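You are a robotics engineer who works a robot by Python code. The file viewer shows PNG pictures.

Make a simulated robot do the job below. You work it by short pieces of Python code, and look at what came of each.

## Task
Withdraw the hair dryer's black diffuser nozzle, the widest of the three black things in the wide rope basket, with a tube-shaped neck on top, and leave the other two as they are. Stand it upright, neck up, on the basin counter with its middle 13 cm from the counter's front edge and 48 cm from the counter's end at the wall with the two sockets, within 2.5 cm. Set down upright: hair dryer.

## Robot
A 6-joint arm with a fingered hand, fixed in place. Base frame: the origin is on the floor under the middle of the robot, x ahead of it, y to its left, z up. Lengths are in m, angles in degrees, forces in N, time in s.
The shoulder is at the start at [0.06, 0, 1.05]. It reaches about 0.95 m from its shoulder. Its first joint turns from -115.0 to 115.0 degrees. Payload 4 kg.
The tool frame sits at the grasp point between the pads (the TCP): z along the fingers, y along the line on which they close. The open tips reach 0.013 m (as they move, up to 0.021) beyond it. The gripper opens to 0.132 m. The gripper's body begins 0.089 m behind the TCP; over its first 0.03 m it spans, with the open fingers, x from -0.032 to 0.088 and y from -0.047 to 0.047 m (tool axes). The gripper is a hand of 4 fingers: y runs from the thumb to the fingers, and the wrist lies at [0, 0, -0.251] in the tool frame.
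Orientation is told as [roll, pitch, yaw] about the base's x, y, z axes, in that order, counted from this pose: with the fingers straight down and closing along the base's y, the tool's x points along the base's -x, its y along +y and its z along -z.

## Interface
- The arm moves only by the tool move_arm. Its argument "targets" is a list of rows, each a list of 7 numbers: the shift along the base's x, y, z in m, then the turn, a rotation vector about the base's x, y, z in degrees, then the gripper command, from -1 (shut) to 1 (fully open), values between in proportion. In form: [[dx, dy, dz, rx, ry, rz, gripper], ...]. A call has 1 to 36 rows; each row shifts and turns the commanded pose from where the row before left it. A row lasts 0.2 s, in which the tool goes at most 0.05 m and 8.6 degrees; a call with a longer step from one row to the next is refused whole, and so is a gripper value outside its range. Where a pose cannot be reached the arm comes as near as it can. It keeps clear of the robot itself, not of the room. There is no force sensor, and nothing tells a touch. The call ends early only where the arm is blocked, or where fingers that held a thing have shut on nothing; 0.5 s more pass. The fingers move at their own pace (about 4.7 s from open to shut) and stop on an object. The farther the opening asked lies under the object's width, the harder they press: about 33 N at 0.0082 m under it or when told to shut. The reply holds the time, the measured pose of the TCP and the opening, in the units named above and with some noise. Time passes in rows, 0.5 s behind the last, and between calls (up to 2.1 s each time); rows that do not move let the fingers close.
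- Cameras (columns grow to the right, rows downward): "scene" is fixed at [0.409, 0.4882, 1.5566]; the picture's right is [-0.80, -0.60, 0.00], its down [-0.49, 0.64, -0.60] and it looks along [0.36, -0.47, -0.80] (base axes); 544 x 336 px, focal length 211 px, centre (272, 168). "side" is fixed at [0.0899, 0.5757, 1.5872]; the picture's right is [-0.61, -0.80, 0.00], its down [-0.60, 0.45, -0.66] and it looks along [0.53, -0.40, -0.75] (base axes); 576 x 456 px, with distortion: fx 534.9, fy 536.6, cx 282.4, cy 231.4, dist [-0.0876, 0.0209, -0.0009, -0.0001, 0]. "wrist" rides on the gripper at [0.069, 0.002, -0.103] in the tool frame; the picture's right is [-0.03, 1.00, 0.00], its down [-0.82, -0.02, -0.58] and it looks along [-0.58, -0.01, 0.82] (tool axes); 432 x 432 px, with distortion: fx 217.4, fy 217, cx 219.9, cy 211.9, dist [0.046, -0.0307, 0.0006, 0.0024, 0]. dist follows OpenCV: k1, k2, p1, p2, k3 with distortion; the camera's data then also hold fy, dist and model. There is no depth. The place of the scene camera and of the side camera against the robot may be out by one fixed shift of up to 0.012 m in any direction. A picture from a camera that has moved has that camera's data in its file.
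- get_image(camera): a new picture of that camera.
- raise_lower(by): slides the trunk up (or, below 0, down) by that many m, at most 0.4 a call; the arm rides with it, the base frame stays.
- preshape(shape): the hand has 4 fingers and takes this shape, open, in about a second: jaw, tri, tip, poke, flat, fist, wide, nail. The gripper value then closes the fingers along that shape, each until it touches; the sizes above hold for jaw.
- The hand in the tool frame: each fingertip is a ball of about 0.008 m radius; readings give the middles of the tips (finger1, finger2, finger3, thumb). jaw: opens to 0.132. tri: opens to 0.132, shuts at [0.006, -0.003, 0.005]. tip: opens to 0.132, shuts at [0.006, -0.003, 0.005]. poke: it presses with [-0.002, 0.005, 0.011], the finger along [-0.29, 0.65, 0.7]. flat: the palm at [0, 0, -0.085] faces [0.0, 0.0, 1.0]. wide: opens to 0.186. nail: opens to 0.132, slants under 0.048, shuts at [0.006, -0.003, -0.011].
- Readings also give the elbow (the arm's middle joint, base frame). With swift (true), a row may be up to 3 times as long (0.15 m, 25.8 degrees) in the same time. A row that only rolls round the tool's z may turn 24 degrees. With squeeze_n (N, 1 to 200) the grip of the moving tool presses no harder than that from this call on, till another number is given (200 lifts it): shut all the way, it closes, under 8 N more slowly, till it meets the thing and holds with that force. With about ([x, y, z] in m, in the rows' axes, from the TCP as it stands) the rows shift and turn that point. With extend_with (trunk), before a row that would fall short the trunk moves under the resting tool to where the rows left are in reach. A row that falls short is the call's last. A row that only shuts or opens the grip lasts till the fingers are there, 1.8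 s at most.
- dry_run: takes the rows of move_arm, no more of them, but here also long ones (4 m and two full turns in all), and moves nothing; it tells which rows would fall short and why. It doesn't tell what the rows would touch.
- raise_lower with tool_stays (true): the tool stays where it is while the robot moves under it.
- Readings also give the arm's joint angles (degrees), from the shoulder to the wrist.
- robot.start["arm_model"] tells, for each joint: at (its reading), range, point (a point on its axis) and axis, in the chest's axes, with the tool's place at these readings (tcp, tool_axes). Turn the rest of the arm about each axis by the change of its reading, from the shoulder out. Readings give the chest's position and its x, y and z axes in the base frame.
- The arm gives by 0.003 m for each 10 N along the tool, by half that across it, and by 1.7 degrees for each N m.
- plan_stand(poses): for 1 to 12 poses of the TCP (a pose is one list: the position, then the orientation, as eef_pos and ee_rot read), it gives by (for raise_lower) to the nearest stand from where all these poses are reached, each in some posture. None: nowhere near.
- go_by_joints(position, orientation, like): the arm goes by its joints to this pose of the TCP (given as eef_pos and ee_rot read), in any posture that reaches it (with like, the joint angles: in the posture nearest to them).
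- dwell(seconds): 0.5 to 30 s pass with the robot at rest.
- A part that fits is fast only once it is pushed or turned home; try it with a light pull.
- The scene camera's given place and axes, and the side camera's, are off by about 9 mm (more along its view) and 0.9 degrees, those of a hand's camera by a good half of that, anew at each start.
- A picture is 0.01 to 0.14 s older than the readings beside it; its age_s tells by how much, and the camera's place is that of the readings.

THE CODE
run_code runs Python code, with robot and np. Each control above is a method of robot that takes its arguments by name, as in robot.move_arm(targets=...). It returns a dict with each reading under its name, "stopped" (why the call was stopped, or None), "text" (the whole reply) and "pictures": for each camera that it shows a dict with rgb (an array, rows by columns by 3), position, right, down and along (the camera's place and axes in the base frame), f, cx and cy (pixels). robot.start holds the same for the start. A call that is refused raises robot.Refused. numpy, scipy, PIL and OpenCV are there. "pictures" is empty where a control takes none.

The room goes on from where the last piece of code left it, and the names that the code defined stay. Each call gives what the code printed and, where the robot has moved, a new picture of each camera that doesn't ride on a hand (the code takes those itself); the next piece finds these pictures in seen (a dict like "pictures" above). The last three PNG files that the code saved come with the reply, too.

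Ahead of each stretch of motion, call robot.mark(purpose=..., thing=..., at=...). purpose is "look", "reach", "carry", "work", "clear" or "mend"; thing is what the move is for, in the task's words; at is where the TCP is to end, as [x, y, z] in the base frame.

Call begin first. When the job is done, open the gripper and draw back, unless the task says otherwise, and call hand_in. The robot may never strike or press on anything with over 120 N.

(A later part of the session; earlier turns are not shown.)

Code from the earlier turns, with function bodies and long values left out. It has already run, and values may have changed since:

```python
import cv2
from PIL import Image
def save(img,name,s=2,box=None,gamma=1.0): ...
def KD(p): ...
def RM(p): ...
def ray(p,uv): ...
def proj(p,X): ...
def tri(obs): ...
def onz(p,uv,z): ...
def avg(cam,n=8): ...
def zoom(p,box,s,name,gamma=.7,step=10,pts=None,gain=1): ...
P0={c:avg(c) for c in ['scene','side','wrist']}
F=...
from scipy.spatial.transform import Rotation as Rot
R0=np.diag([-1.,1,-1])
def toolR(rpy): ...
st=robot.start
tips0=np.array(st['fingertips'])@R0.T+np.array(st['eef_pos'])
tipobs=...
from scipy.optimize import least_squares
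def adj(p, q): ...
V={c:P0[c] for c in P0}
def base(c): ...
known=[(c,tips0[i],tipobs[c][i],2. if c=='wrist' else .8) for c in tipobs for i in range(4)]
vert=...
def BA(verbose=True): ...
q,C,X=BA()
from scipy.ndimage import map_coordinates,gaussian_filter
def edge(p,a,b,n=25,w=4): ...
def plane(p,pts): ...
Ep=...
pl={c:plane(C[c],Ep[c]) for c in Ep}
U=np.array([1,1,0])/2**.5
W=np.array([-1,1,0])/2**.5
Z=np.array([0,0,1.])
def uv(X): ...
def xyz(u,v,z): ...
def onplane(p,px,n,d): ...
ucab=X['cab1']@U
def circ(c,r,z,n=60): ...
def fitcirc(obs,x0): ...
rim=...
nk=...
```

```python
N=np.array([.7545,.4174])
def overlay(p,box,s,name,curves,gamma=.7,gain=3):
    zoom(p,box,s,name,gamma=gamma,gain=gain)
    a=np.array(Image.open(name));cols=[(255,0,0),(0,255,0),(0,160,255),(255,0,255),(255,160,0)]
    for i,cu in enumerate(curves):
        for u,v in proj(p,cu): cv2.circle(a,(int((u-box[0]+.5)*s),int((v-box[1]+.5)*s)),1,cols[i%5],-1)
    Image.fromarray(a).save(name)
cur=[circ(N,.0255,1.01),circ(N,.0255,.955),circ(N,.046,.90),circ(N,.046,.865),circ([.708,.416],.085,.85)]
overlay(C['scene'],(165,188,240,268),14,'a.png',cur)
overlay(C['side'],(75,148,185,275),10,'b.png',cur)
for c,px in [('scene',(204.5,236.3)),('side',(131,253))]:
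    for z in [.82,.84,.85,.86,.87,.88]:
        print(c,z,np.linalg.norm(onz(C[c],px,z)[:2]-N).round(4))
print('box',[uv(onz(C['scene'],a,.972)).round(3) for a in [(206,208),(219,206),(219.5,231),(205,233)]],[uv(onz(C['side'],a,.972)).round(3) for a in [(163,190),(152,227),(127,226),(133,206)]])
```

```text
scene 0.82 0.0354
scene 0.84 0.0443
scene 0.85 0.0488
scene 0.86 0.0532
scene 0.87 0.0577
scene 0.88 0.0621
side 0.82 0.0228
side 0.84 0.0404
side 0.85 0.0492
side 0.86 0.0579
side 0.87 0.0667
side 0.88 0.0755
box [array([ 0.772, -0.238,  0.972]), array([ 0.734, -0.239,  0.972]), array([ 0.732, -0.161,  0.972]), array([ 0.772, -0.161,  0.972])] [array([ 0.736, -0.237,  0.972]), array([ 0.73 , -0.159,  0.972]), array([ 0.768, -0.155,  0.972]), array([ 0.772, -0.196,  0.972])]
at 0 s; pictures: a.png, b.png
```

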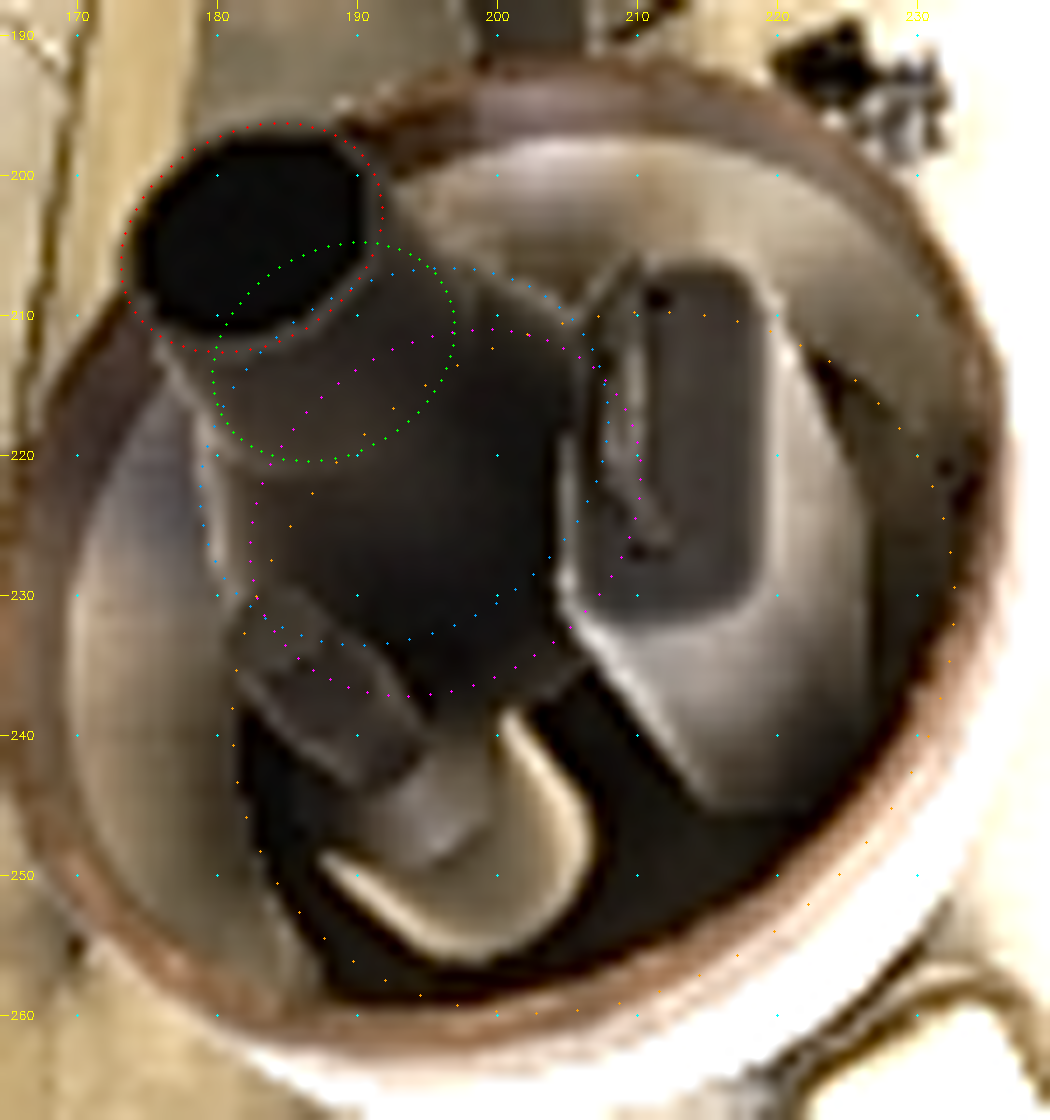

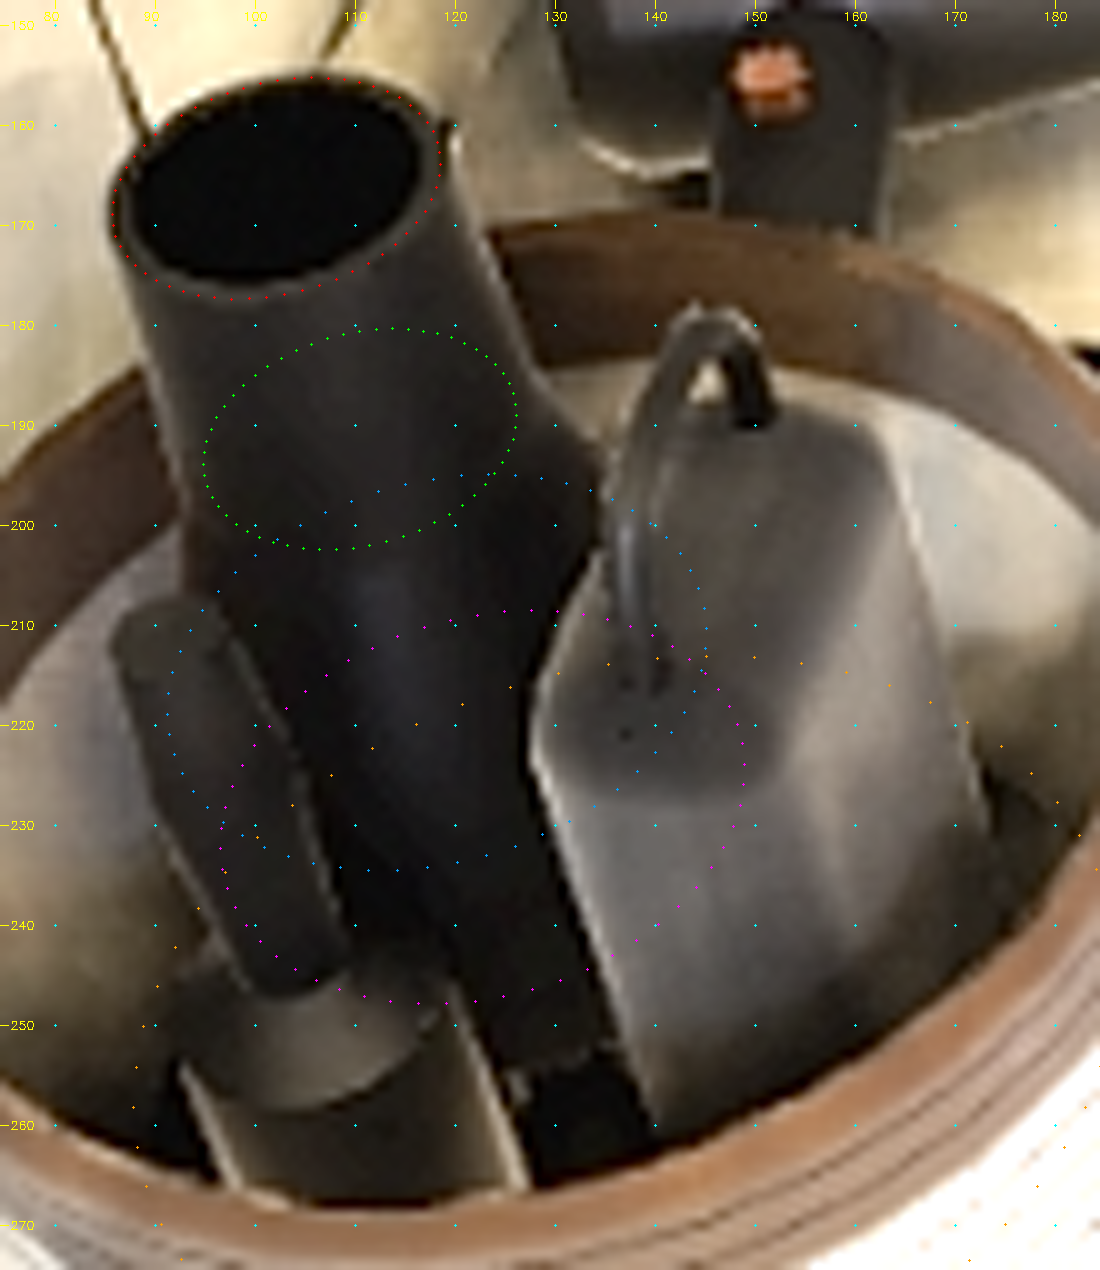

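```python
p0=np.array(st['eef_pos'])
def totool(Xw,pos=p0,R=R0): return (np.array(Xw)-pos)@R
for px in [(385.5,166),(412,205)]:
    print('hub',totool(onplane(C['wrist'],px,np.array([1.,0,0]),p0[0]-.028)).round(3))
for px in [(352,81),(357,69),(364,70),(357,83),(355,93)]:
    print('box',[totool(onplane(C['scene'],px,np.array([0,1.,0]),p0[1]+dy)).round(3) for dy in (-.015,0,.015)])
TH=40;PSI=40
Rg=toolR([0,-(90-TH),PSI]);print(Rg.round(3))
G=np.r_[N,.988]-.005*Rg[:,2]
print('G',G)
state=dict(pos=p0.copy(),R=R0.copy(),g=1.)
def gw(w): return w/.132*2-1
def rows_path(poses,start=None):
    s=start or state;p=s['pos'];R=s['R'];rows=[]
    for pp,RR,g in poses:
        rv=Rot.from_matrix(RR@R.T).as_rotvec(degrees=True)
        rows.append([float(a) for a in np.r_[pp-p,rv,g]]);p=pp;R=RR
    return rows
def ease(n): 
    t=np.linspace(0,1,n+1)[1:];return t*t*(3-2*t)
def line(p1,R1,g1,n,start=None,e=True):
    s=start or state;rv=Rot.from_matrix(R1@s['R'].T).as_rotvec()
    return [(s['pos']+(p1-s['pos'])*t,Rot.from_rotvec(rv*t).as_matrix()@s['R'],s['g']+(g1-s['g'])*t) for t in (ease(n) if e else np.linspace(0,1,n+1)[1:])]
A1=G-.19*Rg[:,2]
T=xyz(.519,-.117,0)
Rp=toolR([0,-50,36])
way=[(A1,Rg,.2),(G,Rg,.2),(G+[0,0,.135],Rg,-1),(G+xyz(-.02,-.05,.165),Rg,-1),(G+xyz(-.12,-.05,.19),Rg,-1),(T+[0,0,1.17],Rp,-1)]
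print(robot.dry_run(targets=rows_path(way))['text'])
print(robot.dry_run(targets=rows_path(line(A1,Rg,gw(.08),16)))['text'])
```

```text
hub [ 0.028  0.069 -0.019]
hub [ 0.028  0.059 -0.048]
box [array([-0.058, -0.015, -0.093]), array([-0.054,  0.   , -0.101]), array([-0.05 ,  0.015, -0.11 ])]
box [array([-0.056, -0.015, -0.127]), array([-0.052,  0.   , -0.135]), array([-0.048,  0.015, -0.142])]
box [array([-0.038, -0.015, -0.13 ]), array([-0.035,  0.   , -0.138]), array([-0.031,  0.015, -0.145])]
box [array([-0.043, -0.015, -0.093]), array([-0.04 ,  0.   , -0.101]), array([-0.036,  0.015, -0.11 ])]
box [array([-0.038, -0.015, -0.064]), array([-0.035,  0.   , -0.073]), array([-0.032,  0.015, -0.083])]
[[-0.492 -0.643  0.587]
 [-0.413  0.766  0.492]
 [-0.766 -0.    -0.643]]
G [0.75156588 0.41493798 0.99121394]
every row is in reach
fingertips at the last pose, as now bent (base frame): [[0.401, 0.34, 1.153], [0.42, 0.354, 1.181], [0.507, 0.234, 1.181], [0.488, 0.22, 1.153]]
every row is in reach
fingertips at the last pose, as now bent (base frame): [[0.587, 0.374, 1.096], [0.605, 0.388, 1.124], [0.7, 0.275, 1.124], [0.683, 0.26, 1.096]]
at 0 s; pictures: scene, side
```

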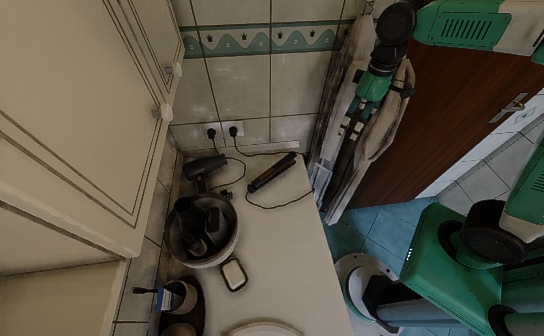

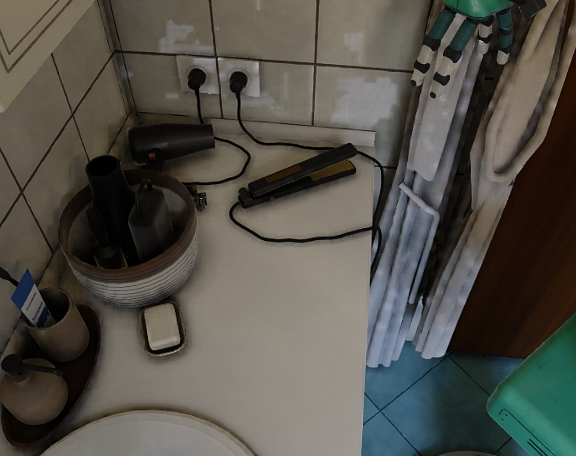

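```python
def go(poses,**kw):
    r=robot.move_arm(targets=rows_path(poses),**kw)
    if r['stopped'] is None: state.update(pos=np.array(poses[-1][0]),R=poses[-1][1],g=poses[-1][2])
    else: state.update(pos=np.array(r['eef_pos']),R=toolR(r['ee_rot']))
    print(r['text']);return r
def tipsw(r): return np.array(r['fingertips'])@toolR(r['ee_rot']).T+np.array(r['eef_pos'])
A1=G-.16*Rg[:,2]
robot.mark(purpose='reach',thing="hair dryer's black diffuser nozzle",at=[float(a) for a in G])
r1=go(line(A1,Rg,gw(.08),15))
V['w1']=avg('wrist');V['side1']=avg('side');V['scene1']=avg('scene')
for c in ['w1','side1','scene1']: C[c]=adj(V[c],q[base(c)])
zoom(V['w1'],(0,0,432,432),3,'c.png',step=20,gamma=.7,pts=proj(C['w1'],np.r_[circ(N,.0255,1.01,20),[X[k] for k in ['loop1','loop2','brush','tp1','tp2','wt','dryled','plugL','cab1','cab2']]]))
```

```text
time_s: 3.5
eef_pos: [0.6588, 0.3359, 1.0941]
ee_rot: [0.3, -50.2, 39.7]
gripper_width: 0.0798
shape: jaw
fingertips: [[0.0179, 0.0478, 0.005], [-0.0181, 0.0487, 0.0047], [-0.0175, -0.0471, 0.0066], [0.0188, -0.048, 0.0058]]
joint angles: [-25.2, 28.7, 0.0, 91.6, 47.5, 15.5, -145.8]
elbow: [0.2565, 0.0945, 1.3764]
joints allow a turn about the tool's z of: [320.0, -30.0]
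trunk travel left (down, up): [-0.757, 0.233]
chest position: [-0.0001, 0.0011, 1.0505]
chest axes: [[1.0, 0.0, 0.0001], [0.0, 1.0, -0.0001], [-0.0001, 0.0001, 1.0]]
at 3 s; pictures: scene, side, c.png
```

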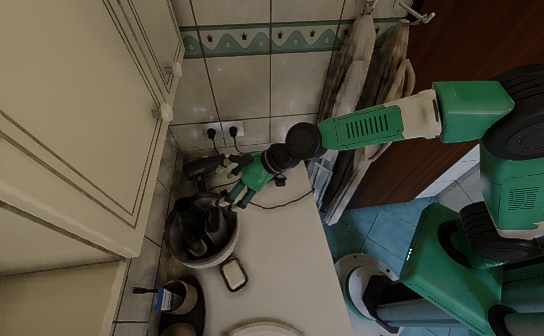

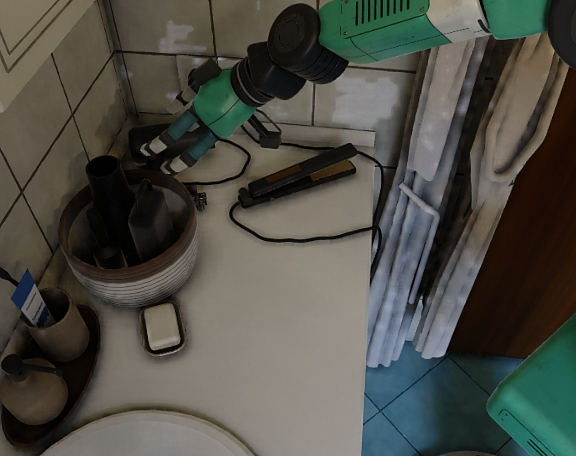

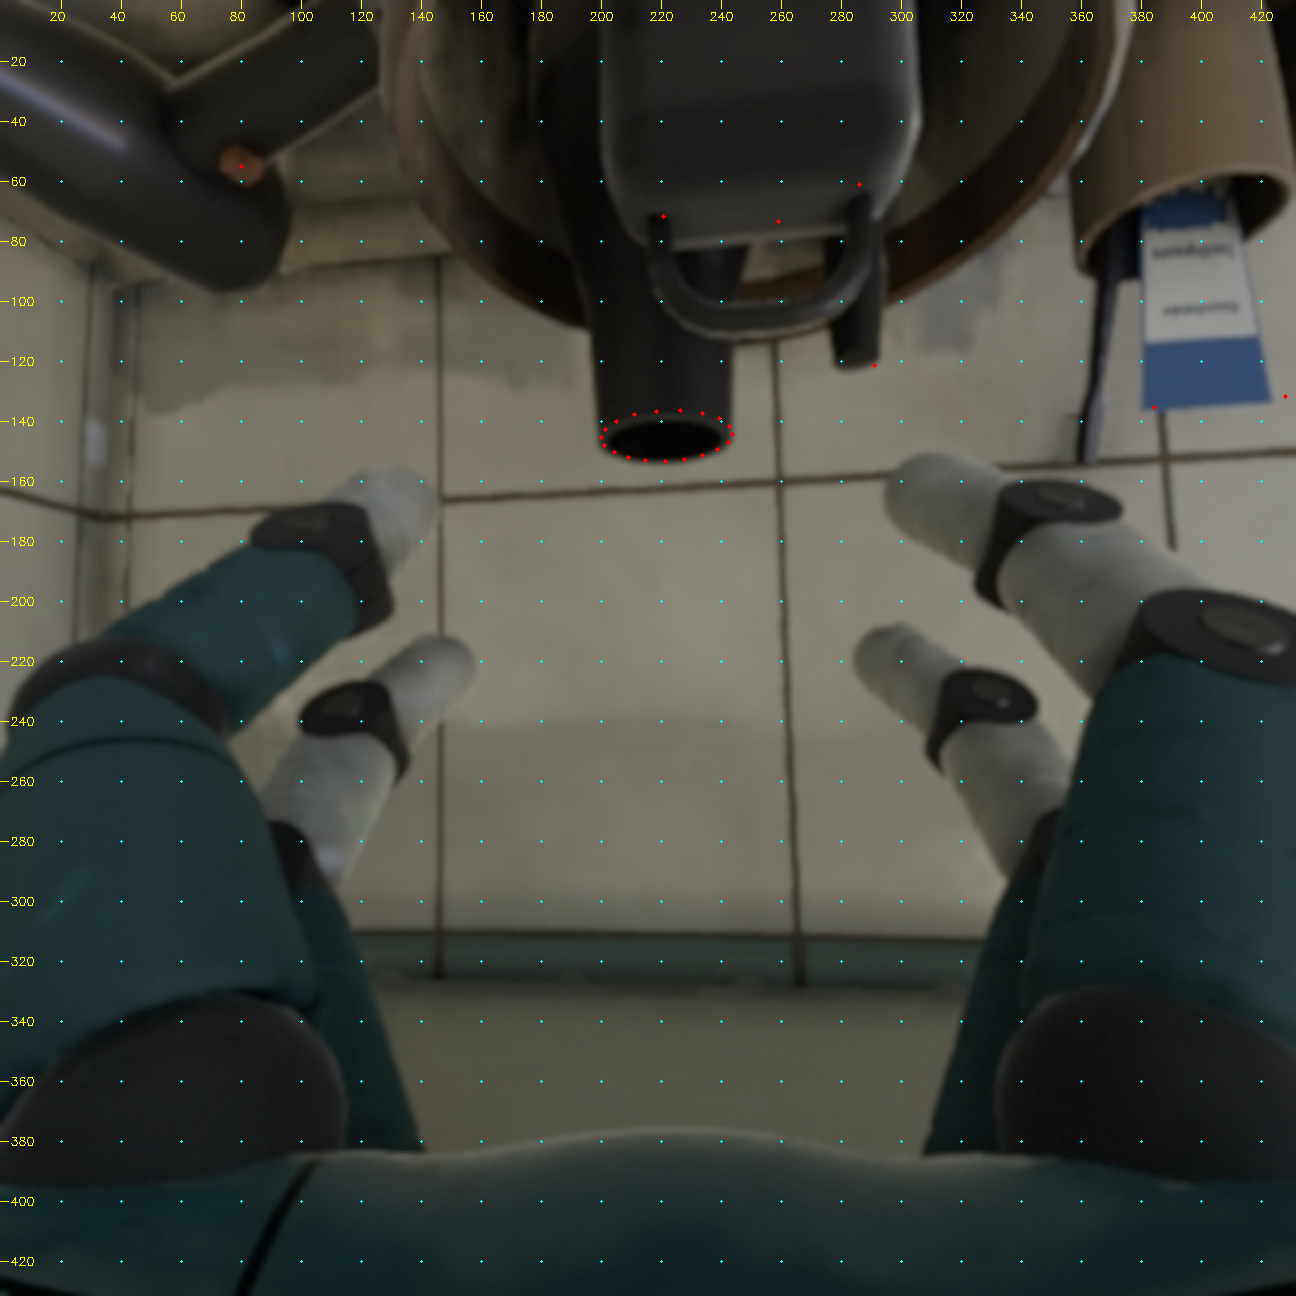

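```python
t1=np.array(r1['fingertips'])@Rg.T+A1
zoom(V['side1'],(120,40,300,200),7,'a.png',pts=proj(C['side1'],t1))
zoom(V['scene1'],(205,135,300,220),12,'b.png',pts=proj(C['scene1'],t1))
zoom(V['w1'],(170,40,320,170),8,'c.png',gamma=.7,gain=2)
```

```text
at 3 s; pictures: a.png, b.png, c.png
```

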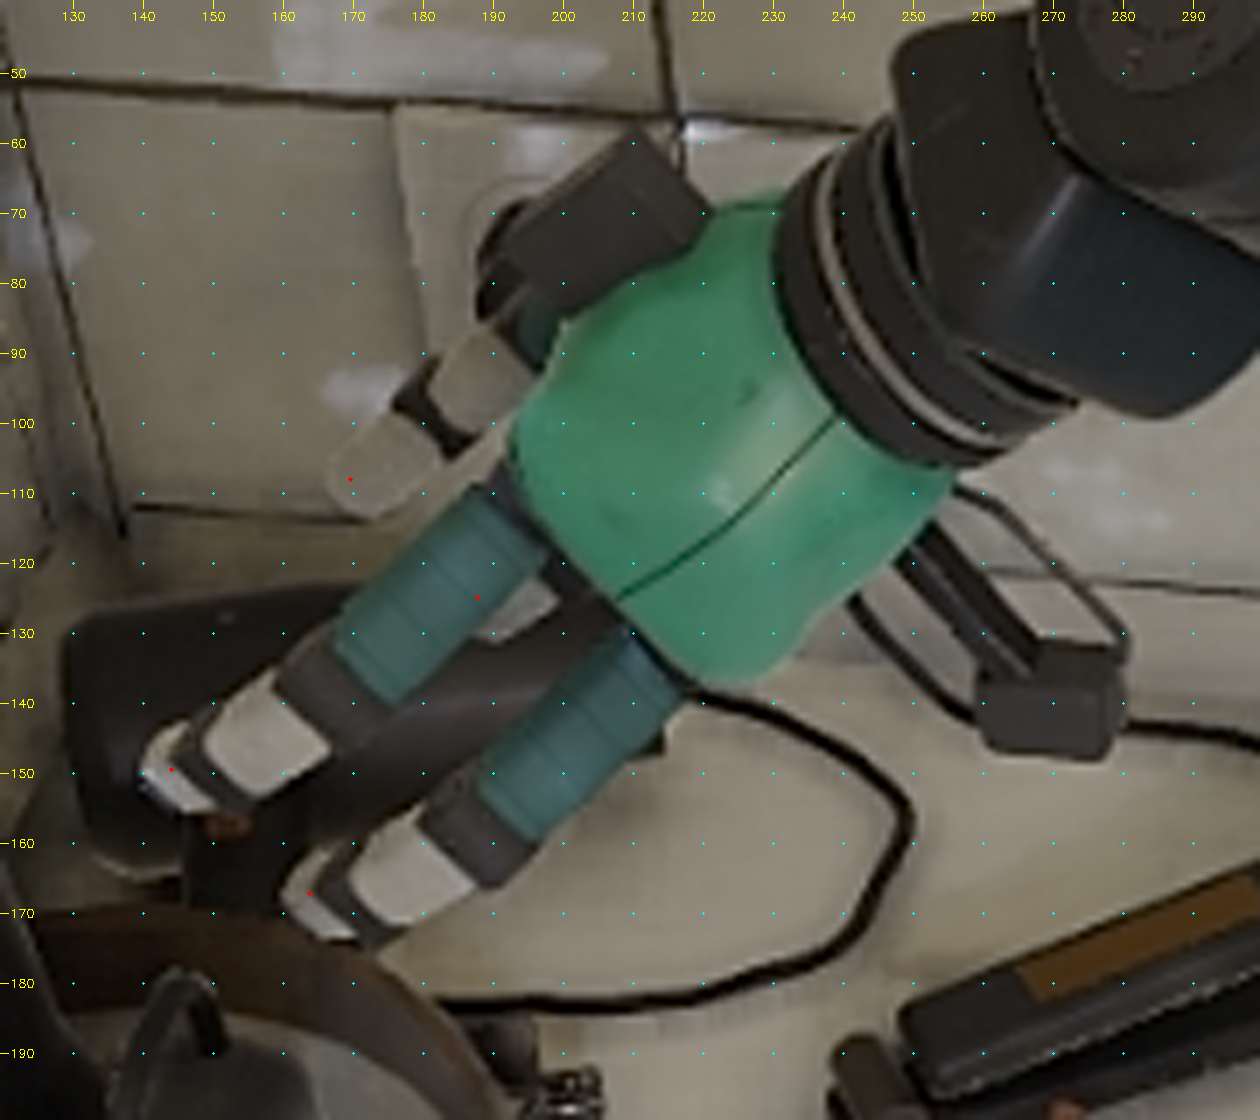

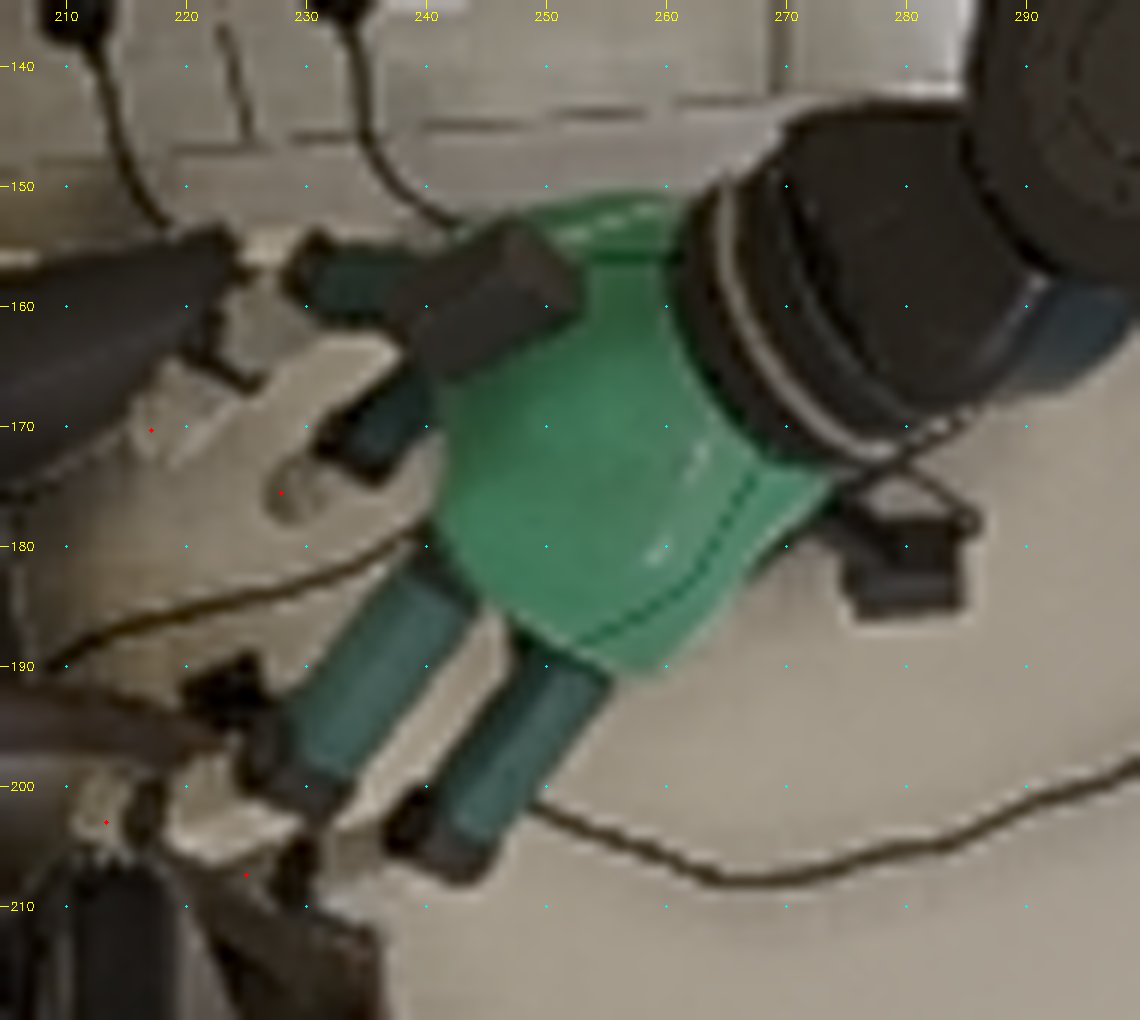

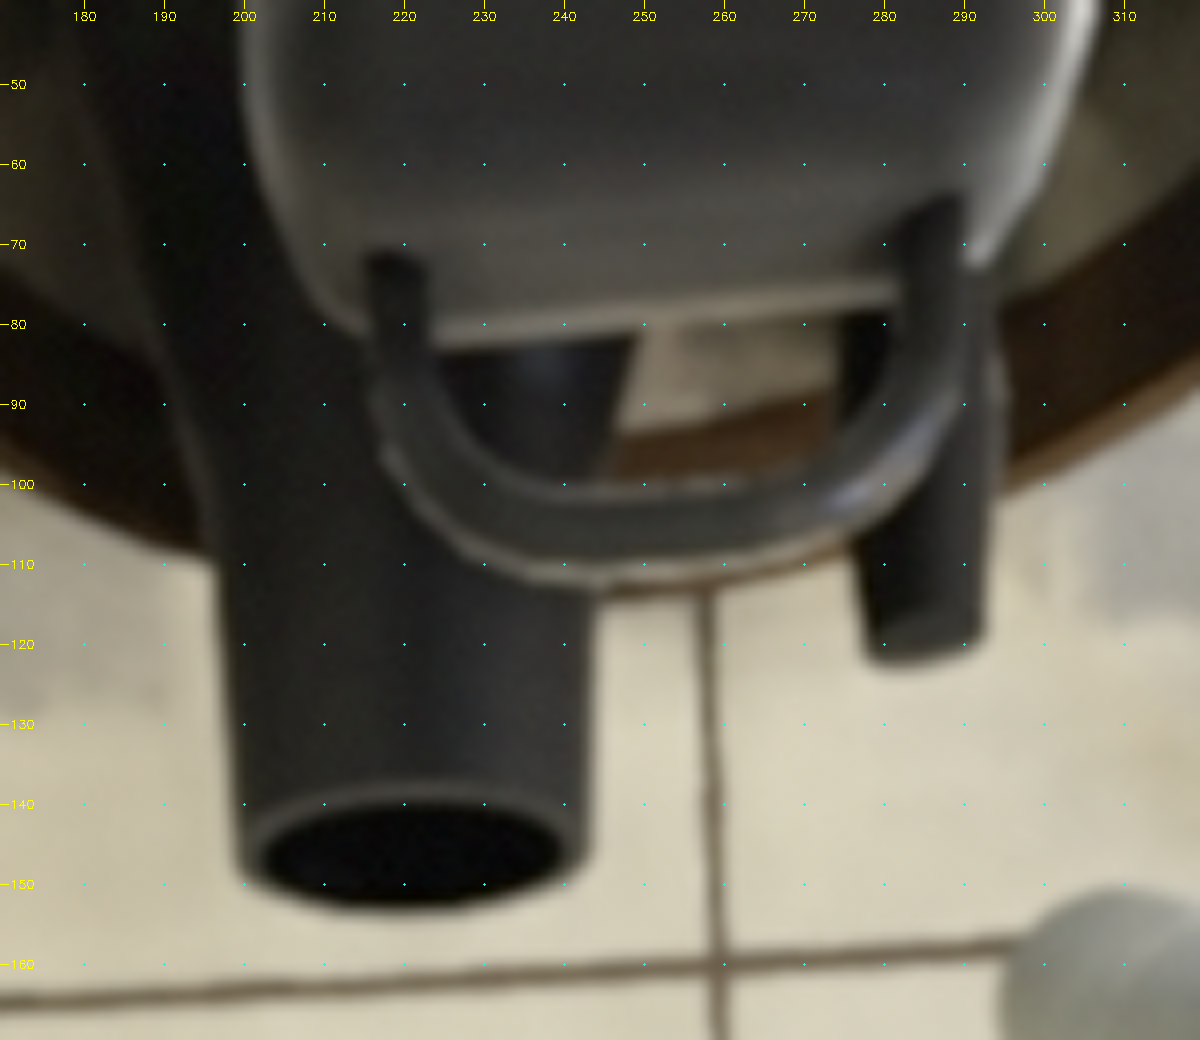

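```python
F['neck']['w1']=(221.2,145.7);F['loop1']['w1']=(219.3,72.3);F['loop2']['w1']=(286.3,65.5);F['brush']['w1']=(284.8,119.8)
F['dryled']['w1']=(80,54.5);F['tp1']['w1']=(380.3,135.6);F['tp2']['w1']=(423.2,133.5)
F['wa']=dict(side=(72.2,114),w1=(146.2,166));F['wb']=dict(side=(21.3,192),w1=(259.2,160))
for c,i,px in [('side1',0,(165.5,167.3)),('side1',1,(145.3,149)),('side1',2,(171.7,107.7)),('side1',3,(190,125.5)),('scene1',1,(213.2,202.3)),('scene1',2,(217.8,170.3)),('scene1',3,(229,175.6))]:
    known.append((c,t1[i],px,1.))
vert+= [('w1',(146.2,86),(145.8,324)),('w1',(257.5,115),(266.4,327))]
q,C,X=BA()
for k in ['neck','loop1','loop2','brush','wt','wa','wb','cab1','cab2','tile1b','tile2b','upst_top']: print(k,uv(X[k]).round(4))
ul=(X['loop1']@U+X['loop2']@U)/2
loop=np.array([onplane(C['w1'],a,U,ul) for a in [(217,95),(228,107.5),(245,112.5),(265,110),(279,104.5),(288,91)]]);print(uv(loop).round(3))
print('hand box',totool(tri([(C['side1'],(210,57.5)),(C['scene1'],(247.3,152.7))])[0],A1,Rg).round(3),totool(tri([(C['side1'],(190,74)),(C['scene1'],(236,158.5))])[0],A1,Rg).round(3))
print('cab underside',uv(onplane(C['w1'],(200,329),U,X['wa']@U)),[uv(onplane(C['side'],a,U,X['cab1']@U)).round(3) for a in [(95,0),(50,53),(5,111)]])
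```

```text
cost 20.78912250822548
scene [ 0.486  -1.0758  0.3061  0.0075  0.0035 -0.0057]
side [0.4498 0.2218 0.1591 0.0072 0.007  0.0171]
wrist [ 0.2103 -0.2751 -0.2551 -0.002   0.0009  0.0008]
tile1 [ 0.8    -0.0486  0.9939] [0.0026 0.002  0.0026] {'scene': [-0.0, 0.1], 'side': [0.6, -0.2], 'wrist': [0.5, 0.4]}
tile1b [ 0.8004 -0.0486  0.8425] [0.0028 0.0021 0.0035] {'scene': [-0.0, -0.1], 'side': [-0.0, 0.1], 'wrist': [-0.0, 0.0]}
tile2 [0.9407 0.0947 0.9948] [0.0029 0.0018 0.0026] {'scene': [-0.3, -0.2], 'side': [-0.1, 0.1], 'wrist': [-0.3, -0.9]}
tile2b [0.9415 0.0949 0.8424] [0.004  0.0026 0.0036] {'scene': [0.2, 0.2], 'side': [-0.1, -0.1]}
upst_top [ 0.7006 -0.1392  0.8478] [0.0028 0.0024 0.0039] {'scene': [0.0, 0.1], 'side': [-0.3, -0.5], 'wrist': [-0.1, -0.7]}
or1 [0.6933 0.0754 0.8723] [0.0018 0.0013 0.0024] {'scene': [-0.2, 0.3], 'side': [0.0, -0.3], 'wrist': [-0.0, -0.2]}
or2 [0.6805 0.0763 0.8673] [0.0018 0.0013 0.0024] {'scene': [-0.3, -0.2], 'side': [0.2, 0.2], 'wrist': [0.1, 0.1]}
or3 [0.6955 0.1447 0.8602] [0.0019 0.0013 0.0024] {'scene': [0.6, -0.1], 'side': [-0.0, 0.4], 'wrist': [0.0, 0.6]}
or4 [0.7079 0.1451 0.866 ] [0.0019 0.0013 0.0023] {'scene': [0.4, 0.7], 'side': [-0.1, -0.1], 'wrist': [-0.1, 0.2]}
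led [0.6846 0.1459 0.8273] [0.0019 0.0014 0.0025] {'side': [0.0, 0.1], 'wrist': [0.0, 0.1]}
plugR [0.8934 0.0761 0.9538] [0.0028 0.0017 0.0029] {'scene': [0.2, 0.3], 'side': [-0.0, 0.2], 'wrist': [-0.1, 0.6]}
plugL [0.9553 0.1376 0.9531] [0.0031 0.0018 0.003 ] {'scene': [0.3, -0.1], 'side': [-0.1, 0.4], 'wrist': [-0.1, 0.5]}
dryled [0.8892 0.2907 0.8719] [0.0038 0.0011 0.0035] {'scene': [-0.2, 0.0], 'side': [0.2, 0.2], 'w1': [-0.0, 0.1]}
neck [0.7575 0.4194 1.0089] [0.0015 0.0011 0.0013] {'scene': [-0.0, 0.1], 'side': [0.0, 0.1], 'w1': [-0.1, 0.1]}
tp1 [0.6449 0.5861 0.9961] [0.001  0.0014 0.0011] {'scene': [0.3, -0.1], 'side': [-0.1, 0.3], 'w1': [-0.1, 0.2]}
tp2 [0.6098 0.6218 0.9964] [0.0011 0.0014 0.0011] {'scene': [-0.2, 0.0], 'side': [0.0, -0.2], 'w1': [0.1, -0.2]}
soap [0.5593 0.4546 0.8373] [0.0031 0.0014 0.0055] {'scene': [0.1, -0.0], 'side': [-0.0, 0.0]}
wt [0.7983 0.5417 0.8426] [0.0061 0.0017 0.007 ] {'scene': [-0.3, 0.1], 'side': [0.2, -0.0]}
cab1 [0.5992 0.5044 1.3111] [0.0034 0.0011 0.0023] {'scene': [-0.0, 0.0], 'side': [0.0, -0.0]}
cab2 [0.5899 0.513  1.2998] [0.0032 0.0011 0.0023] {'scene': [-0.0, 0.0], 'side': [0.0, -0.0]}
loop1 [0.7003 0.3715 0.9739] [0.0013 0.0009 0.0014] {'scene': [-0.0, -0.2], 'side': [0.0, 0.1], 'w1': [0.0, 0.0]}
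loop2 [0.6614 0.4116 0.9735] [0.0011 0.0011 0.0013] {'scene': [0.1, -0.0], 'side': [-0.4, -0.4], 'w1': [0.1, -0.2]}
brush [0.7017 0.4679 0.9862] [0.0012 0.0012 0.0012] {'scene': [-0.5, -0.6], 'side': [0.1, 0.1], 'w1': [0.1, -0.0]}
floor1 [ 0.4266 -0.0561 -0.0008] [0.0044 0.0029 0.0039] {'side': [0.0, -0.1], 'wrist': [0.1, -0.1]}
bolt [ 0.1452 -0.1479  0.0766] [0.0042 0.0119 0.0253] {'scene': [0.2, -0.2], 'side': [-0.1, 0.1]}
wa [0.9447 0.3996 0.9904] [0.0031 0.0014 0.0022] {'side': [0.0, -0.1], 'w1': [0.1, -0.1]}
wb [0.8029 0.5422 0.9913] [0.0018 0.0016 0.0017] {'side': [-0.1, -0.3], 'w1': [0.2, -0.3]}
[('scene', [-0.1, 0.1]), ('scene', [0.1, 0.0]), ('scene', [0.2, -0.0]), ('scene', [-0.6, -0.7]), ('side', [0.3, -0.5]), ('side', [1.0, -0.1]), ('side', [0.1, 0.3]), ('side', [-0.8, 0.2]), ('wrist', [-1.6, 0.5]), ('wrist', [-0.3, -1.9]), ('wrist', [-0.8, -1.7]), ('wrist', [0.8, 1.7]), ('side1', [-0.1, -0.2]), ('side1', [0.5, 0.5]), ('side1', [-0.6, 0.5]), ('side1', [-0.8, -0.4]), ('scene1', [1.3, 0.7]), ('scene1', [0.2, 0.2]), ('scene1', [-0.3, 0.1])]
neck [ 0.8322 -0.239   1.0089]
loop1 [ 0.7579 -0.2325  0.9739]
loop2 [ 0.7587 -0.1767  0.9735]
brush [ 0.827  -0.1653  0.9862]
wt [ 0.9475 -0.1815  0.8426]
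wa [ 0.9506 -0.3854  0.9904]
wb [ 0.9511 -0.1843  0.9913]
cab1 [ 0.7804 -0.067   1.3111]
cab2 [ 0.7799 -0.0544  1.2998]
tile1b [ 0.5316 -0.6003  0.8425]
tile2b [ 0.7328 -0.5986  0.8424]
upst_top [ 0.397  -0.5938  0.8478]
[[ 0.758 -0.235  0.993]
 [ 0.758 -0.226  1.005]
 [ 0.758 -0.212  1.011]
 [ 0.758 -0.195  1.01 ]
 [ 0.758 -0.184  1.007]
 [ 0.758 -0.176  0.996]]
hand box [-0.053 -0.004 -0.136] [-0.049 -0.011 -0.095]
cab underside [ 0.95056101 -0.29350451  1.27085536] [array([ 0.78 , -0.257,  1.272]), array([ 0.78 , -0.131,  1.274]), array([ 0.78 , -0.03 ,  1.273])]
at 3 s; pictures: none, as the robot has not moved
```

```python
N=X['neck'][:2].copy()
def handpts(w):
    pts=[];yt=w/2+.008
    for sx in (.018,-.018):
        for sy in (1,-1):
            th=(sx>0 and sy<0)
            ym=.066 if th else .06
            ch=np.array([[.036,-.085,.014],[ym,-.049,.013],[(ym+yt)/2+.002,-.019,.0105],[yt,.005,.008]])
            for a,b in zip(ch[:-1],ch[1:]):
                for t in np.linspace(0,1,8):
                    c=a+(b-a)*t;pts.append([sx,sy*c[0],c[1],c[2]])
    def box(lo,hi):
        for x in np.linspace(lo[0],hi[0],5):
            for y in np.linspace(lo[1],hi[1],7):
                for z in np.linspace(lo[2],hi[2],4): pts.append([x,y,z,0])
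    box([-.035,-.047,-.14],[.035,.047,-.085]);box([-.056,-.015,-.138],[-.035,.01,-.094]);box([.05,-.018,-.128],[.09,.02,-.089]);box([-.05,-.06,-.30],[.05,.06,-.16])
    return np.array(pts)
def dbox(Pu,lo,hi): return np.linalg.norm(np.maximum(0,np.maximum(np.array(lo)-Pu,Pu-np.array(hi))),axis=1)
lp=np.array([[.758,-.2325,.974],[.758,-.232,.993],[.758,-.224,1.003],[.758,-.212,1.007],[.758,-.195,1.007],[.758,-.185,1.003],[.758,-.178,.994],[.758,-.177,.974]])
lp=np.concatenate([np.linspace(a,b,6) for a,b in zip(lp[:-1],lp[1:])])
rimp=uv(circ([.711,.418],.107,.932,200))
def clear(Pw,rad):
    Pu=uv(Pw)
    d=dict(box=dbox(Pu,[.733,-.243,.82],[.777,-.157,.974]),cab=dbox(Pu,[.775,-.6,1.27],[1,-.02,2]),knob=dbox(Pu,[.745,-.39,1.305],[.78,-.22,1.35]),brush=dbox(Pu,[.816,-.177,.9],[.838,-.154,.988]),
      loop=np.linalg.norm(Pu[:,None]-lp[None],axis=2).min(1)-.004,rim=np.linalg.norm(Pu[:,None]-rimp[None],axis=2).min(1)-.005)
    return {k:int(round(1000*(v-rad).min())) for k,v in d.items()}
def hclear(p,R,w):
    h=handpts(w);return clear(h[:,:3]@R.T+p,h[:,3])
for th in (30,33,36,40):
  for psi in (35,40,45):
    R=toolR([0,th-90,psi]);zc=1.001-.018*np.cos(np.radians(th))
    g=np.r_[N,zc]-.005*R[:,2]
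    print(th,psi,round(zc,3),hclear(g,R,.075),hclear(g,R,.045)['loop'],hclear(g+[0,0,.14],R,.045)['cab'])
```

```text
30 35 0.985 {'box': 10, 'cab': 162, 'knob': 183, 'brush': -6, 'loop': -10, 'rim': 19} -10 39
30 40 0.985 {'box': 10, 'cab': 166, 'knob': 184, 'brush': -1, 'loop': -13, 'rim': 18} -13 40
30 45 0.985 {'box': 7, 'cab': 169, 'knob': 185, 'brush': 3, 'loop': -16, 'rim': 18} -16 41
33 35 0.986 {'box': 13, 'cab': 150, 'knob': 169, 'brush': -6, 'loop': -5, 'rim': 26} -5 32
33 40 0.986 {'box': 13, 'cab': 154, 'knob': 170, 'brush': -1, 'loop': -9, 'rim': 25} -9 33
33 45 0.986 {'box': 10, 'cab': 157, 'knob': 171, 'brush': 3, 'loop': -12, 'rim': 25} -12 34
36 35 0.986 {'box': 17, 'cab': 139, 'knob': 155, 'brush': -6, 'loop': -1, 'rim': 33} -1 25
36 40 0.986 {'box': 16, 'cab': 143, 'knob': 156, 'brush': -1, 'loop': -5, 'rim': 32} -5 26
36 45 0.986 {'box': 13, 'cab': 146, 'knob': 156, 'brush': 3, 'loop': -8, 'rim': 32} -8 27
40 35 0.987 {'box': 22, 'cab': 124, 'knob': 137, 'brush': -6, 'loop': 5, 'rim': 39} 5 16
40 40 0.987 {'box': 19, 'cab': 128, 'knob': 138, 'brush': -1, 'loop': 1, 'rim': 37} 1 17
40 45 0.987 {'box': 16, 'cab': 131, 'knob': 138, 'brush': 3, 'loop': -2, 'rim': 36} -2 18
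at 3 s; pictures: none, as the robot has not moved
```

```python
for th in (45,48,52,56):
  for psi in (30,40,45,50,55,65,75):
    R=toolR([0,th-90,psi]);zc=1.001-.018*np.cos(np.radians(th))
    g=np.r_[N,zc]-.005*R[:,2]
    wr=g-.251*R[:,2]
    print(th,psi,round(zc,3),hclear(g,R,.072),hclear(g,R,.045)['loop'],[hclear(g+[0,0,l],R,.045)['cab'] for l in (.1,.12,.14)],round(np.hypot(wr[0]-.06,wr[1]),3))
```

```text
45 30 0.988 {'box': 27, 'cab': 94, 'knob': 112, 'brush': -5, 'loop': 16, 'rim': 43} 16 [30, 11, 1] 0.633
45 40 0.988 {'box': 23, 'cab': 106, 'knob': 113, 'brush': 0, 'loop': 9, 'rim': 40} 9 [35, 21, 3] 0.636
45 45 0.988 {'box': 20, 'cab': 110, 'knob': 114, 'brush': 4, 'loop': 5, 'rim': 39} 5 [38, 21, 4] 0.64
45 50 0.988 {'box': 17, 'cab': 106, 'knob': 109, 'brush': 8, 'loop': 1, 'rim': 38} 1 [35, 21, 3] 0.645
45 55 0.988 {'box': 14, 'cab': 100, 'knob': 104, 'brush': 12, 'loop': -2, 'rim': 37} -2 [32, 16, 1] 0.653
45 65 0.988 {'box': 10, 'cab': 88, 'knob': 90, 'brush': 13, 'loop': -8, 'rim': 35} -8 [30, 10, 0] 0.671
45 75 0.988 {'box': 6, 'cab': 75, 'knob': 76, 'brush': 14, 'loop': -12, 'rim': 34} -11 [12, 10, 0] 0.695
48 30 0.989 {'box': 32, 'cab': 81, 'knob': 96, 'brush': -4, 'loop': 21, 'rim': 44} 21 [25, 5, 0] 0.643
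48 40 0.989 {'box': 26, 'cab': 92, 'knob': 97, 'brush': 0, 'loop': 13, 'rim': 41} 13 [27, 12, 0] 0.645
48 45 0.989 {'box': 22, 'cab': 96, 'knob': 97, 'brush': 4, 'loop': 9, 'rim': 40} 9 [30, 17, 0] 0.649
48 50 0.989 {'box': 19, 'cab': 92, 'knob': 93, 'brush': 9, 'loop': 5, 'rim': 39} 5 [27, 12, 0] 0.654
48 55 0.989 {'box': 16, 'cab': 86, 'knob': 87, 'brush': 13, 'loop': 1, 'rim': 38} 1 [25, 7, 0] 0.661
48 65 0.989 {'box': 11, 'cab': 75, 'knob': 74, 'brush': 13, 'loop': -5, 'rim': 37} -5 [20, 5, 0] 0.679
48 75 0.989 {'box': 8, 'cab': 61, 'knob': 62, 'brush': 14, 'loop': -9, 'rim': 36} -8 [3, 3, 0] 0.701
52 30 0.99 {'box': 36, 'cab': 63, 'knob': 74, 'brush': -2, 'loop': 26, 'rim': 46} 26 [15, 0, 0] 0.656
52 40 0.99 {'box': 28, 'cab': 73, 'knob': 75, 'brush': 1, 'loop': 18, 'rim': 43} 18 [19, 0, 0] 0.659
52 45 0.99 {'box': 25, 'cab': 77, 'knob': 75, 'brush': 5, 'loop': 14, 'rim': 42} 14 [20, 5, 0] 0.662
52 50 0.99 {'box': 22, 'cab': 73, 'knob': 71, 'brush': 9, 'loop': 10, 'rim': 41} 10 [19, 0, 0] 0.667
52 55 0.99 {'box': 19, 'cab': 68, 'knob': 65, 'brush': 13, 'loop': 6, 'rim': 40} 6 [19, 0, 0] 0.673
52 65 0.99 {'box': 14, 'cab': 57, 'knob': 54, 'brush': 12, 'loop': 0, 'rim': 38} 0 [8, 0, 0] 0.689
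52 75 0.99 {'box': 9, 'cab': 42, 'knob': 45, 'brush': 13, 'loop': -5, 'rim': 37} -4 [0, 0, 0] 0.709
56 30 0.991 {'box': 38, 'cab': 46, 'knob': 52, 'brush': 0, 'loop': 30, 'rim': 48} 30 [2, 0, 0] 0.671
56 40 0.991 {'box': 31, 'cab': 55, 'knob': 53, 'brush': 2, 'loop': 24, 'rim': 45} 24 [14, 0, 0] 0.673
56 45 0.991 {'box': 27, 'cab': 59, 'knob': 54, 'brush': 5, 'loop': 20, 'rim': 44} 20 [14, 0, 0] 0.676
56 50 0.991 {'box': 24, 'cab': 55, 'knob': 49, 'brush': 9, 'loop': 15, 'rim': 43} 15 [14, 0, 0] 0.68
56 55 0.991 {'box': 21, 'cab': 50, 'knob': 44, 'brush': 13, 'loop': 11, 'rim': 42} 11 [8, 0, 0] 0.686
56 65 0.991 {'box': 15, 'cab': 42, 'knob': 36, 'brush': 12, 'loop': 4, 'rim': 40} 4 [0, 0, 0] 0.7
56 75 0.991 {'box': 11, 'cab': 25, 'knob': 33, 'brush': 13, 'loop': -1, 'rim': 39} 0 [0, 0, 0] 0.718
at 3 s; pictures: none, as the robot has not moved
```

```python
from scipy.interpolate import PchipInterpolator
am=st['arm_model']
def fk(j,cz=1.05):
    p=np.array(am['tcp']);R=np.array(am['tool_axes']).T
    for i in range(6,-1,-1):
        if i==2: continue
        Q=Rot.from_rotvec(np.radians(j[i]-am['at'][i])*np.array(am['axis'][i])).as_matrix();o=np.array(am['point'][i])
        p=o+Q@(p-o);R=Q@R
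    return p+[0,0,cz],R
def ik(p,R,j0,cz=1.05):
    def f(j):
        a,B=fk(j,cz);return np.r_[a-p,.3*Rot.from_matrix(B@R.T).as_rotvec(),1e-3*j[2]]
    s=least_squares(f,j0);return s.x,np.linalg.norm(s.fun)
TH,PSI=48,48
Rg2=toolR([0,TH-90,PSI]);ZC=.989
G=np.r_[N,ZC]-.005*Rg2[:,2]
prof=[(.82,.043),(.835,.045),(.85,.05),(.87,.05),(.89,.049),(.905,.045),(.93,.037),(.955,.028),(.98,.027),(1.009,.0255)]
Dw=np.concatenate([circ(N,r,z,36) for z,r in prof]);Dt=(Dw-G)@Rg2
Bt=(np.r_[N,.82]-G)@Rg2
def pose_b(b,th,psi):
    R=toolR([0,th-90,psi]);return np.array(b)-R@Bt,R
B0=uv(np.r_[N,.82])
# keyframes: row, du, dv, lift, tilt, heading (of the diffuser's foot)
K=np.array([[0,0,0,0,48,48],[4,.001,0,.05,48,47],[7,.002,0,.095,44,43],[10,.006,0,.135,36,39],[13,.002,-.02,.18,32,36],[16,-.03,-.035,.205,32,35],[19,-.10,-.03,.215,37,35],[22,-.19,.01,.21,44,36],[25,-.28,.085,.18,48,37],[29,-.313,.122,.12,48,38]])
def path(K):
    f=PchipInterpolator(K[:,0],K[:,1:]);out=[]
    for i in range(1,int(K[-1,0])+1):
        k=f(i);p,R=pose_b(xyz(*(B0+k[:3])),k[3],k[4]);out.append((p,R,-1.))
    return out
def report(ps,j,w=.047,held=True,cz=1.05):
    for i,(p,R,g) in enumerate(ps):
        j,e=ik(p,R,j,cz);h=hclear(p,R,w)
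        print(i+1,p.round(3),j.round(0),round(e,4),'hand',h if not held else (h['cab'],h['knob']),clear(Dt@R.T+p,0) if held else '')
    return j
j=report([(G-.06*Rg2[:,2],Rg2,0),(G-.03*Rg2[:,2],Rg2,0),(G-.015*Rg2[:,2],Rg2,0),(G,Rg2,0)],np.array(r1['joint angles']),.072,False)
report(path(K),j)
```

```text
1 [0.728 0.387 1.037] [ -25.   49.   -0.   59.   26.   36. -129.] 0.0 hand {'box': 40, 'cab': 96, 'knob': 97, 'brush': 48, 'loop': 11, 'rim': 80} 
2 [0.742 0.402 1.015] [ -26.   53.    0.   53.   25.   36. -128.] 0.0 hand {'box': 24, 'cab': 93, 'knob': 94, 'brush': 22, 'loop': 9, 'rim': 60} 
3 [0.748 0.409 1.004] [ -26.   56.    0.   50.   25.   37. -127.] 0.0 hand {'box': 22, 'cab': 96, 'knob': 97, 'brush': 13, 'loop': 9, 'rim': 50} 
4 [0.755 0.417 0.993] [ -27.   59.   -0.   46.   24.   37. -125.] 0.0 hand {'box': 20, 'cab': 94, 'knob': 95, 'brush': 7, 'loop': 7, 'rim': 40} 
1 [0.755 0.417 1.004] [ -27.   58.   -0.   45.   23.   39. -124.] 0.0 hand (87, 88) {'box': 5, 'cab': 250, 'knob': 286, 'brush': 13, 'loop': 43, 'rim': 17}
2 [0.756 0.417 1.016] [ -27.   58.   -0.   43.   22.   41. -123.] 0.0 hand (80, 81) {'box': 6, 'cab': 237, 'knob': 274, 'brush': 13, 'loop': 39, 'rim': 11}
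3 [0.756 0.417 1.029] [ -27.   58.   -0.   41.   20.   43. -121.] 0.0 hand (69, 70) {'box': 6, 'cab': 224, 'knob': 261, 'brush': 12, 'loop': 35, 'rim': 7}
4 [0.756 0.418 1.043] [ -27.   58.   -0.   39.   19.   45. -119.] 0.0 hand (60, 61) {'box': 6, 'cab': 211, 'knob': 248, 'brush': 12, 'loop': 32, 'rim': 9}
5 [0.755 0.416 1.057] [ -27.   56.   -0.   40.   18.   45. -118.] 0.0 hand (56, 58) {'box': 6, 'cab': 196, 'knob': 233, 'brush': 12, 'loop': 26, 'rim': 6}
6 [0.752 0.414 1.073] [ -27.   53.   -0.   44.   18.   41. -117.] 0.0 hand (55, 57) {'box': 5, 'cab': 180, 'knob': 218, 'brush': 12, 'loop': 21, 'rim': 5}
7 [0.748 0.41  1.087] [ -27.   50.   -0.   49.   19.   38. -116.] 0.0 hand (50, 55) {'box': 4, 'cab': 165, 'knob': 204, 'brush': 12, 'loop': 19, 'rim': 10}
8 [0.743 0.407 1.1  ] [ -27.   47.   -0.   55.   20.   32. -117.] 0.0 hand (46, 62) {'box': 3, 'cab': 151, 'knob': 191, 'brush': 12, 'loop': 17, 'rim': 10}
9 [0.737 0.402 1.111] [ -28.   43.   -0.   62.   23.   26. -119.] 0.0 hand (49, 64) {'box': 6, 'cab': 138, 'knob': 179, 'brush': 12, 'loop': 17, 'rim': 15}
10 [0.731 0.399 1.123] [ -28.   41.    0.   66.   25.   22. -120.] 0.0 hand (48, 60) {'box': 6, 'cab': 125, 'knob': 165, 'brush': 11, 'loop': 17, 'rim': 27}
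11 [0.729 0.393 1.137] [ -28.   39.   -0.   68.   26.   19. -120.] 0.0 hand (42, 54) {'box': 13, 'cab': 110, 'knob': 149, 'brush': 18, 'loop': 18, 'rim': 39}
12 [0.73  0.384 1.152] [ -27.   37.   -0.   70.   27.   18. -121.] 0.0 hand (40, 48) {'box': 18, 'cab': 94, 'knob': 133, 'brush': 31, 'loop': 22, 'rim': 51}
13 [0.732 0.377 1.165] [ -27.   36.   -0.   69.   26.   18. -119.] 0.0 hand (40, 41) {'box': 23, 'cab': 81, 'knob': 119, 'brush': 40, 'loop': 27, 'rim': 61}
14 [0.732 0.368 1.175] [ -26.   35.   -0.   69.   24.   20. -118.] 0.0 hand (43, 36) {'box': 29, 'cab': 71, 'knob': 108, 'brush': 50, 'loop': 30, 'rim': 69}
15 [0.728 0.356 1.184] [ -25.   33.    0.   71.   25.   20. -119.] 0.0 hand (41, 35) {'box': 35, 'cab': 63, 'knob': 98, 'brush': 59, 'loop': 29, 'rim': 75}
16 [0.719 0.344 1.19 ] [ -25.   31.   -0.   74.   27.   20. -121.] 0.0 hand (45, 44) {'box': 41, 'cab': 56, 'knob': 91, 'brush': 66, 'loop': 24, 'rim': 80}
17 [0.708 0.333 1.196] [ -24.   29.   -0.   76.   27.   20. -122.] 0.0 hand (51, 57) {'box': 46, 'cab': 54, 'knob': 86, 'brush': 73, 'loop': 20, 'rim': 83}
18 [0.694 0.32  1.201] [ -23.   26.   -0.   78.   25.   23. -120.] 0.0 hand (59, 67) {'box': 51, 'cab': 58, 'knob': 82, 'brush': 83, 'loop': 24, 'rim': 87}
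19 [0.678 0.307 1.204] [ -23.   24.   -0.   80.   23.   25. -118.] 0.0 hand (72, 76) {'box': 59, 'cab': 70, 'knob': 83, 'brush': 96, 'loop': 31, 'rim': 90}
20 [0.658 0.296 1.205] [ -23.   21.    0.   83.   21.   28. -117.] 0.0 hand (89, 89) {'box': 63, 'cab': 87, 'knob': 91, 'brush': 110, 'loop': 39, 'rim': 94}
21 [0.632 0.289 1.204] [ -23.   18.   -0.   86.   19.   30. -115.] 0.0 hand (109, 107) {'box': 65, 'cab': 107, 'knob': 106, 'brush': 126, 'loop': 52, 'rim': 96}
22 [0.604 0.283 1.202] [ -24.   15.    0.   90.   17.   31. -113.] 0.0 hand (132, 129) {'box': 76, 'cab': 130, 'knob': 124, 'brush': 146, 'loop': 75, 'rim': 96}
23 [0.567 0.279 1.196] [ -26.   10.   -0.   96.   15.   30. -111.] 0.0 hand (161, 159) {'box': 96, 'cab': 159, 'knob': 150, 'brush': 171, 'loop': 104, 'rim': 97}
24 [0.526 0.279 1.185] [ -28.    6.    0.  103.   12.   29. -107.] 0.0 hand (192, 190) {'box': 122, 'cab': 190, 'knob': 184, 'brush': 200, 'loop': 135, 'rim': 106}
25 [0.497 0.279 1.173] [ -31.    3.    0.  109.   10.   27. -104.] 0.0 hand (216, 216) {'box': 140, 'cab': 213, 'knob': 213, 'brush': 218, 'loop': 157, 'rim': 117}
26 [0.478 0.28  1.16 ] [ -32.    1.    0.  113.    9.   24. -102.] 0.0 hand (233, 236) {'box': 151, 'cab': 230, 'knob': 234, 'brush': 229, 'loop': 169, 'rim': 125}
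27 [0.462 0.281 1.146] [ -34.    0.    0.  117.    8.   20. -100.] 0.0 hand (248, 254) {'box': 159, 'cab': 246, 'knob': 253, 'brush': 239, 'loop': 180, 'rim': 132}
28 [0.451 0.282 1.13 ] [-35.   0.   0. 121.   7.  17. -99.] 0.0 hand (262, 270) {'box': 165, 'cab': 259, 'knob': 270, 'brush': 246, 'loop': 189, 'rim': 137}
29 [0.447 0.282 1.113] [ -35.    1.    0.  124.    8.   14. -100.] 0.0 hand (273, 281) {'box': 168, 'cab': 270, 'knob': 284, 'brush': 249, 'loop': 192, 'rim': 137}
at 3 s; pictures: none, as the robot has not moved
```

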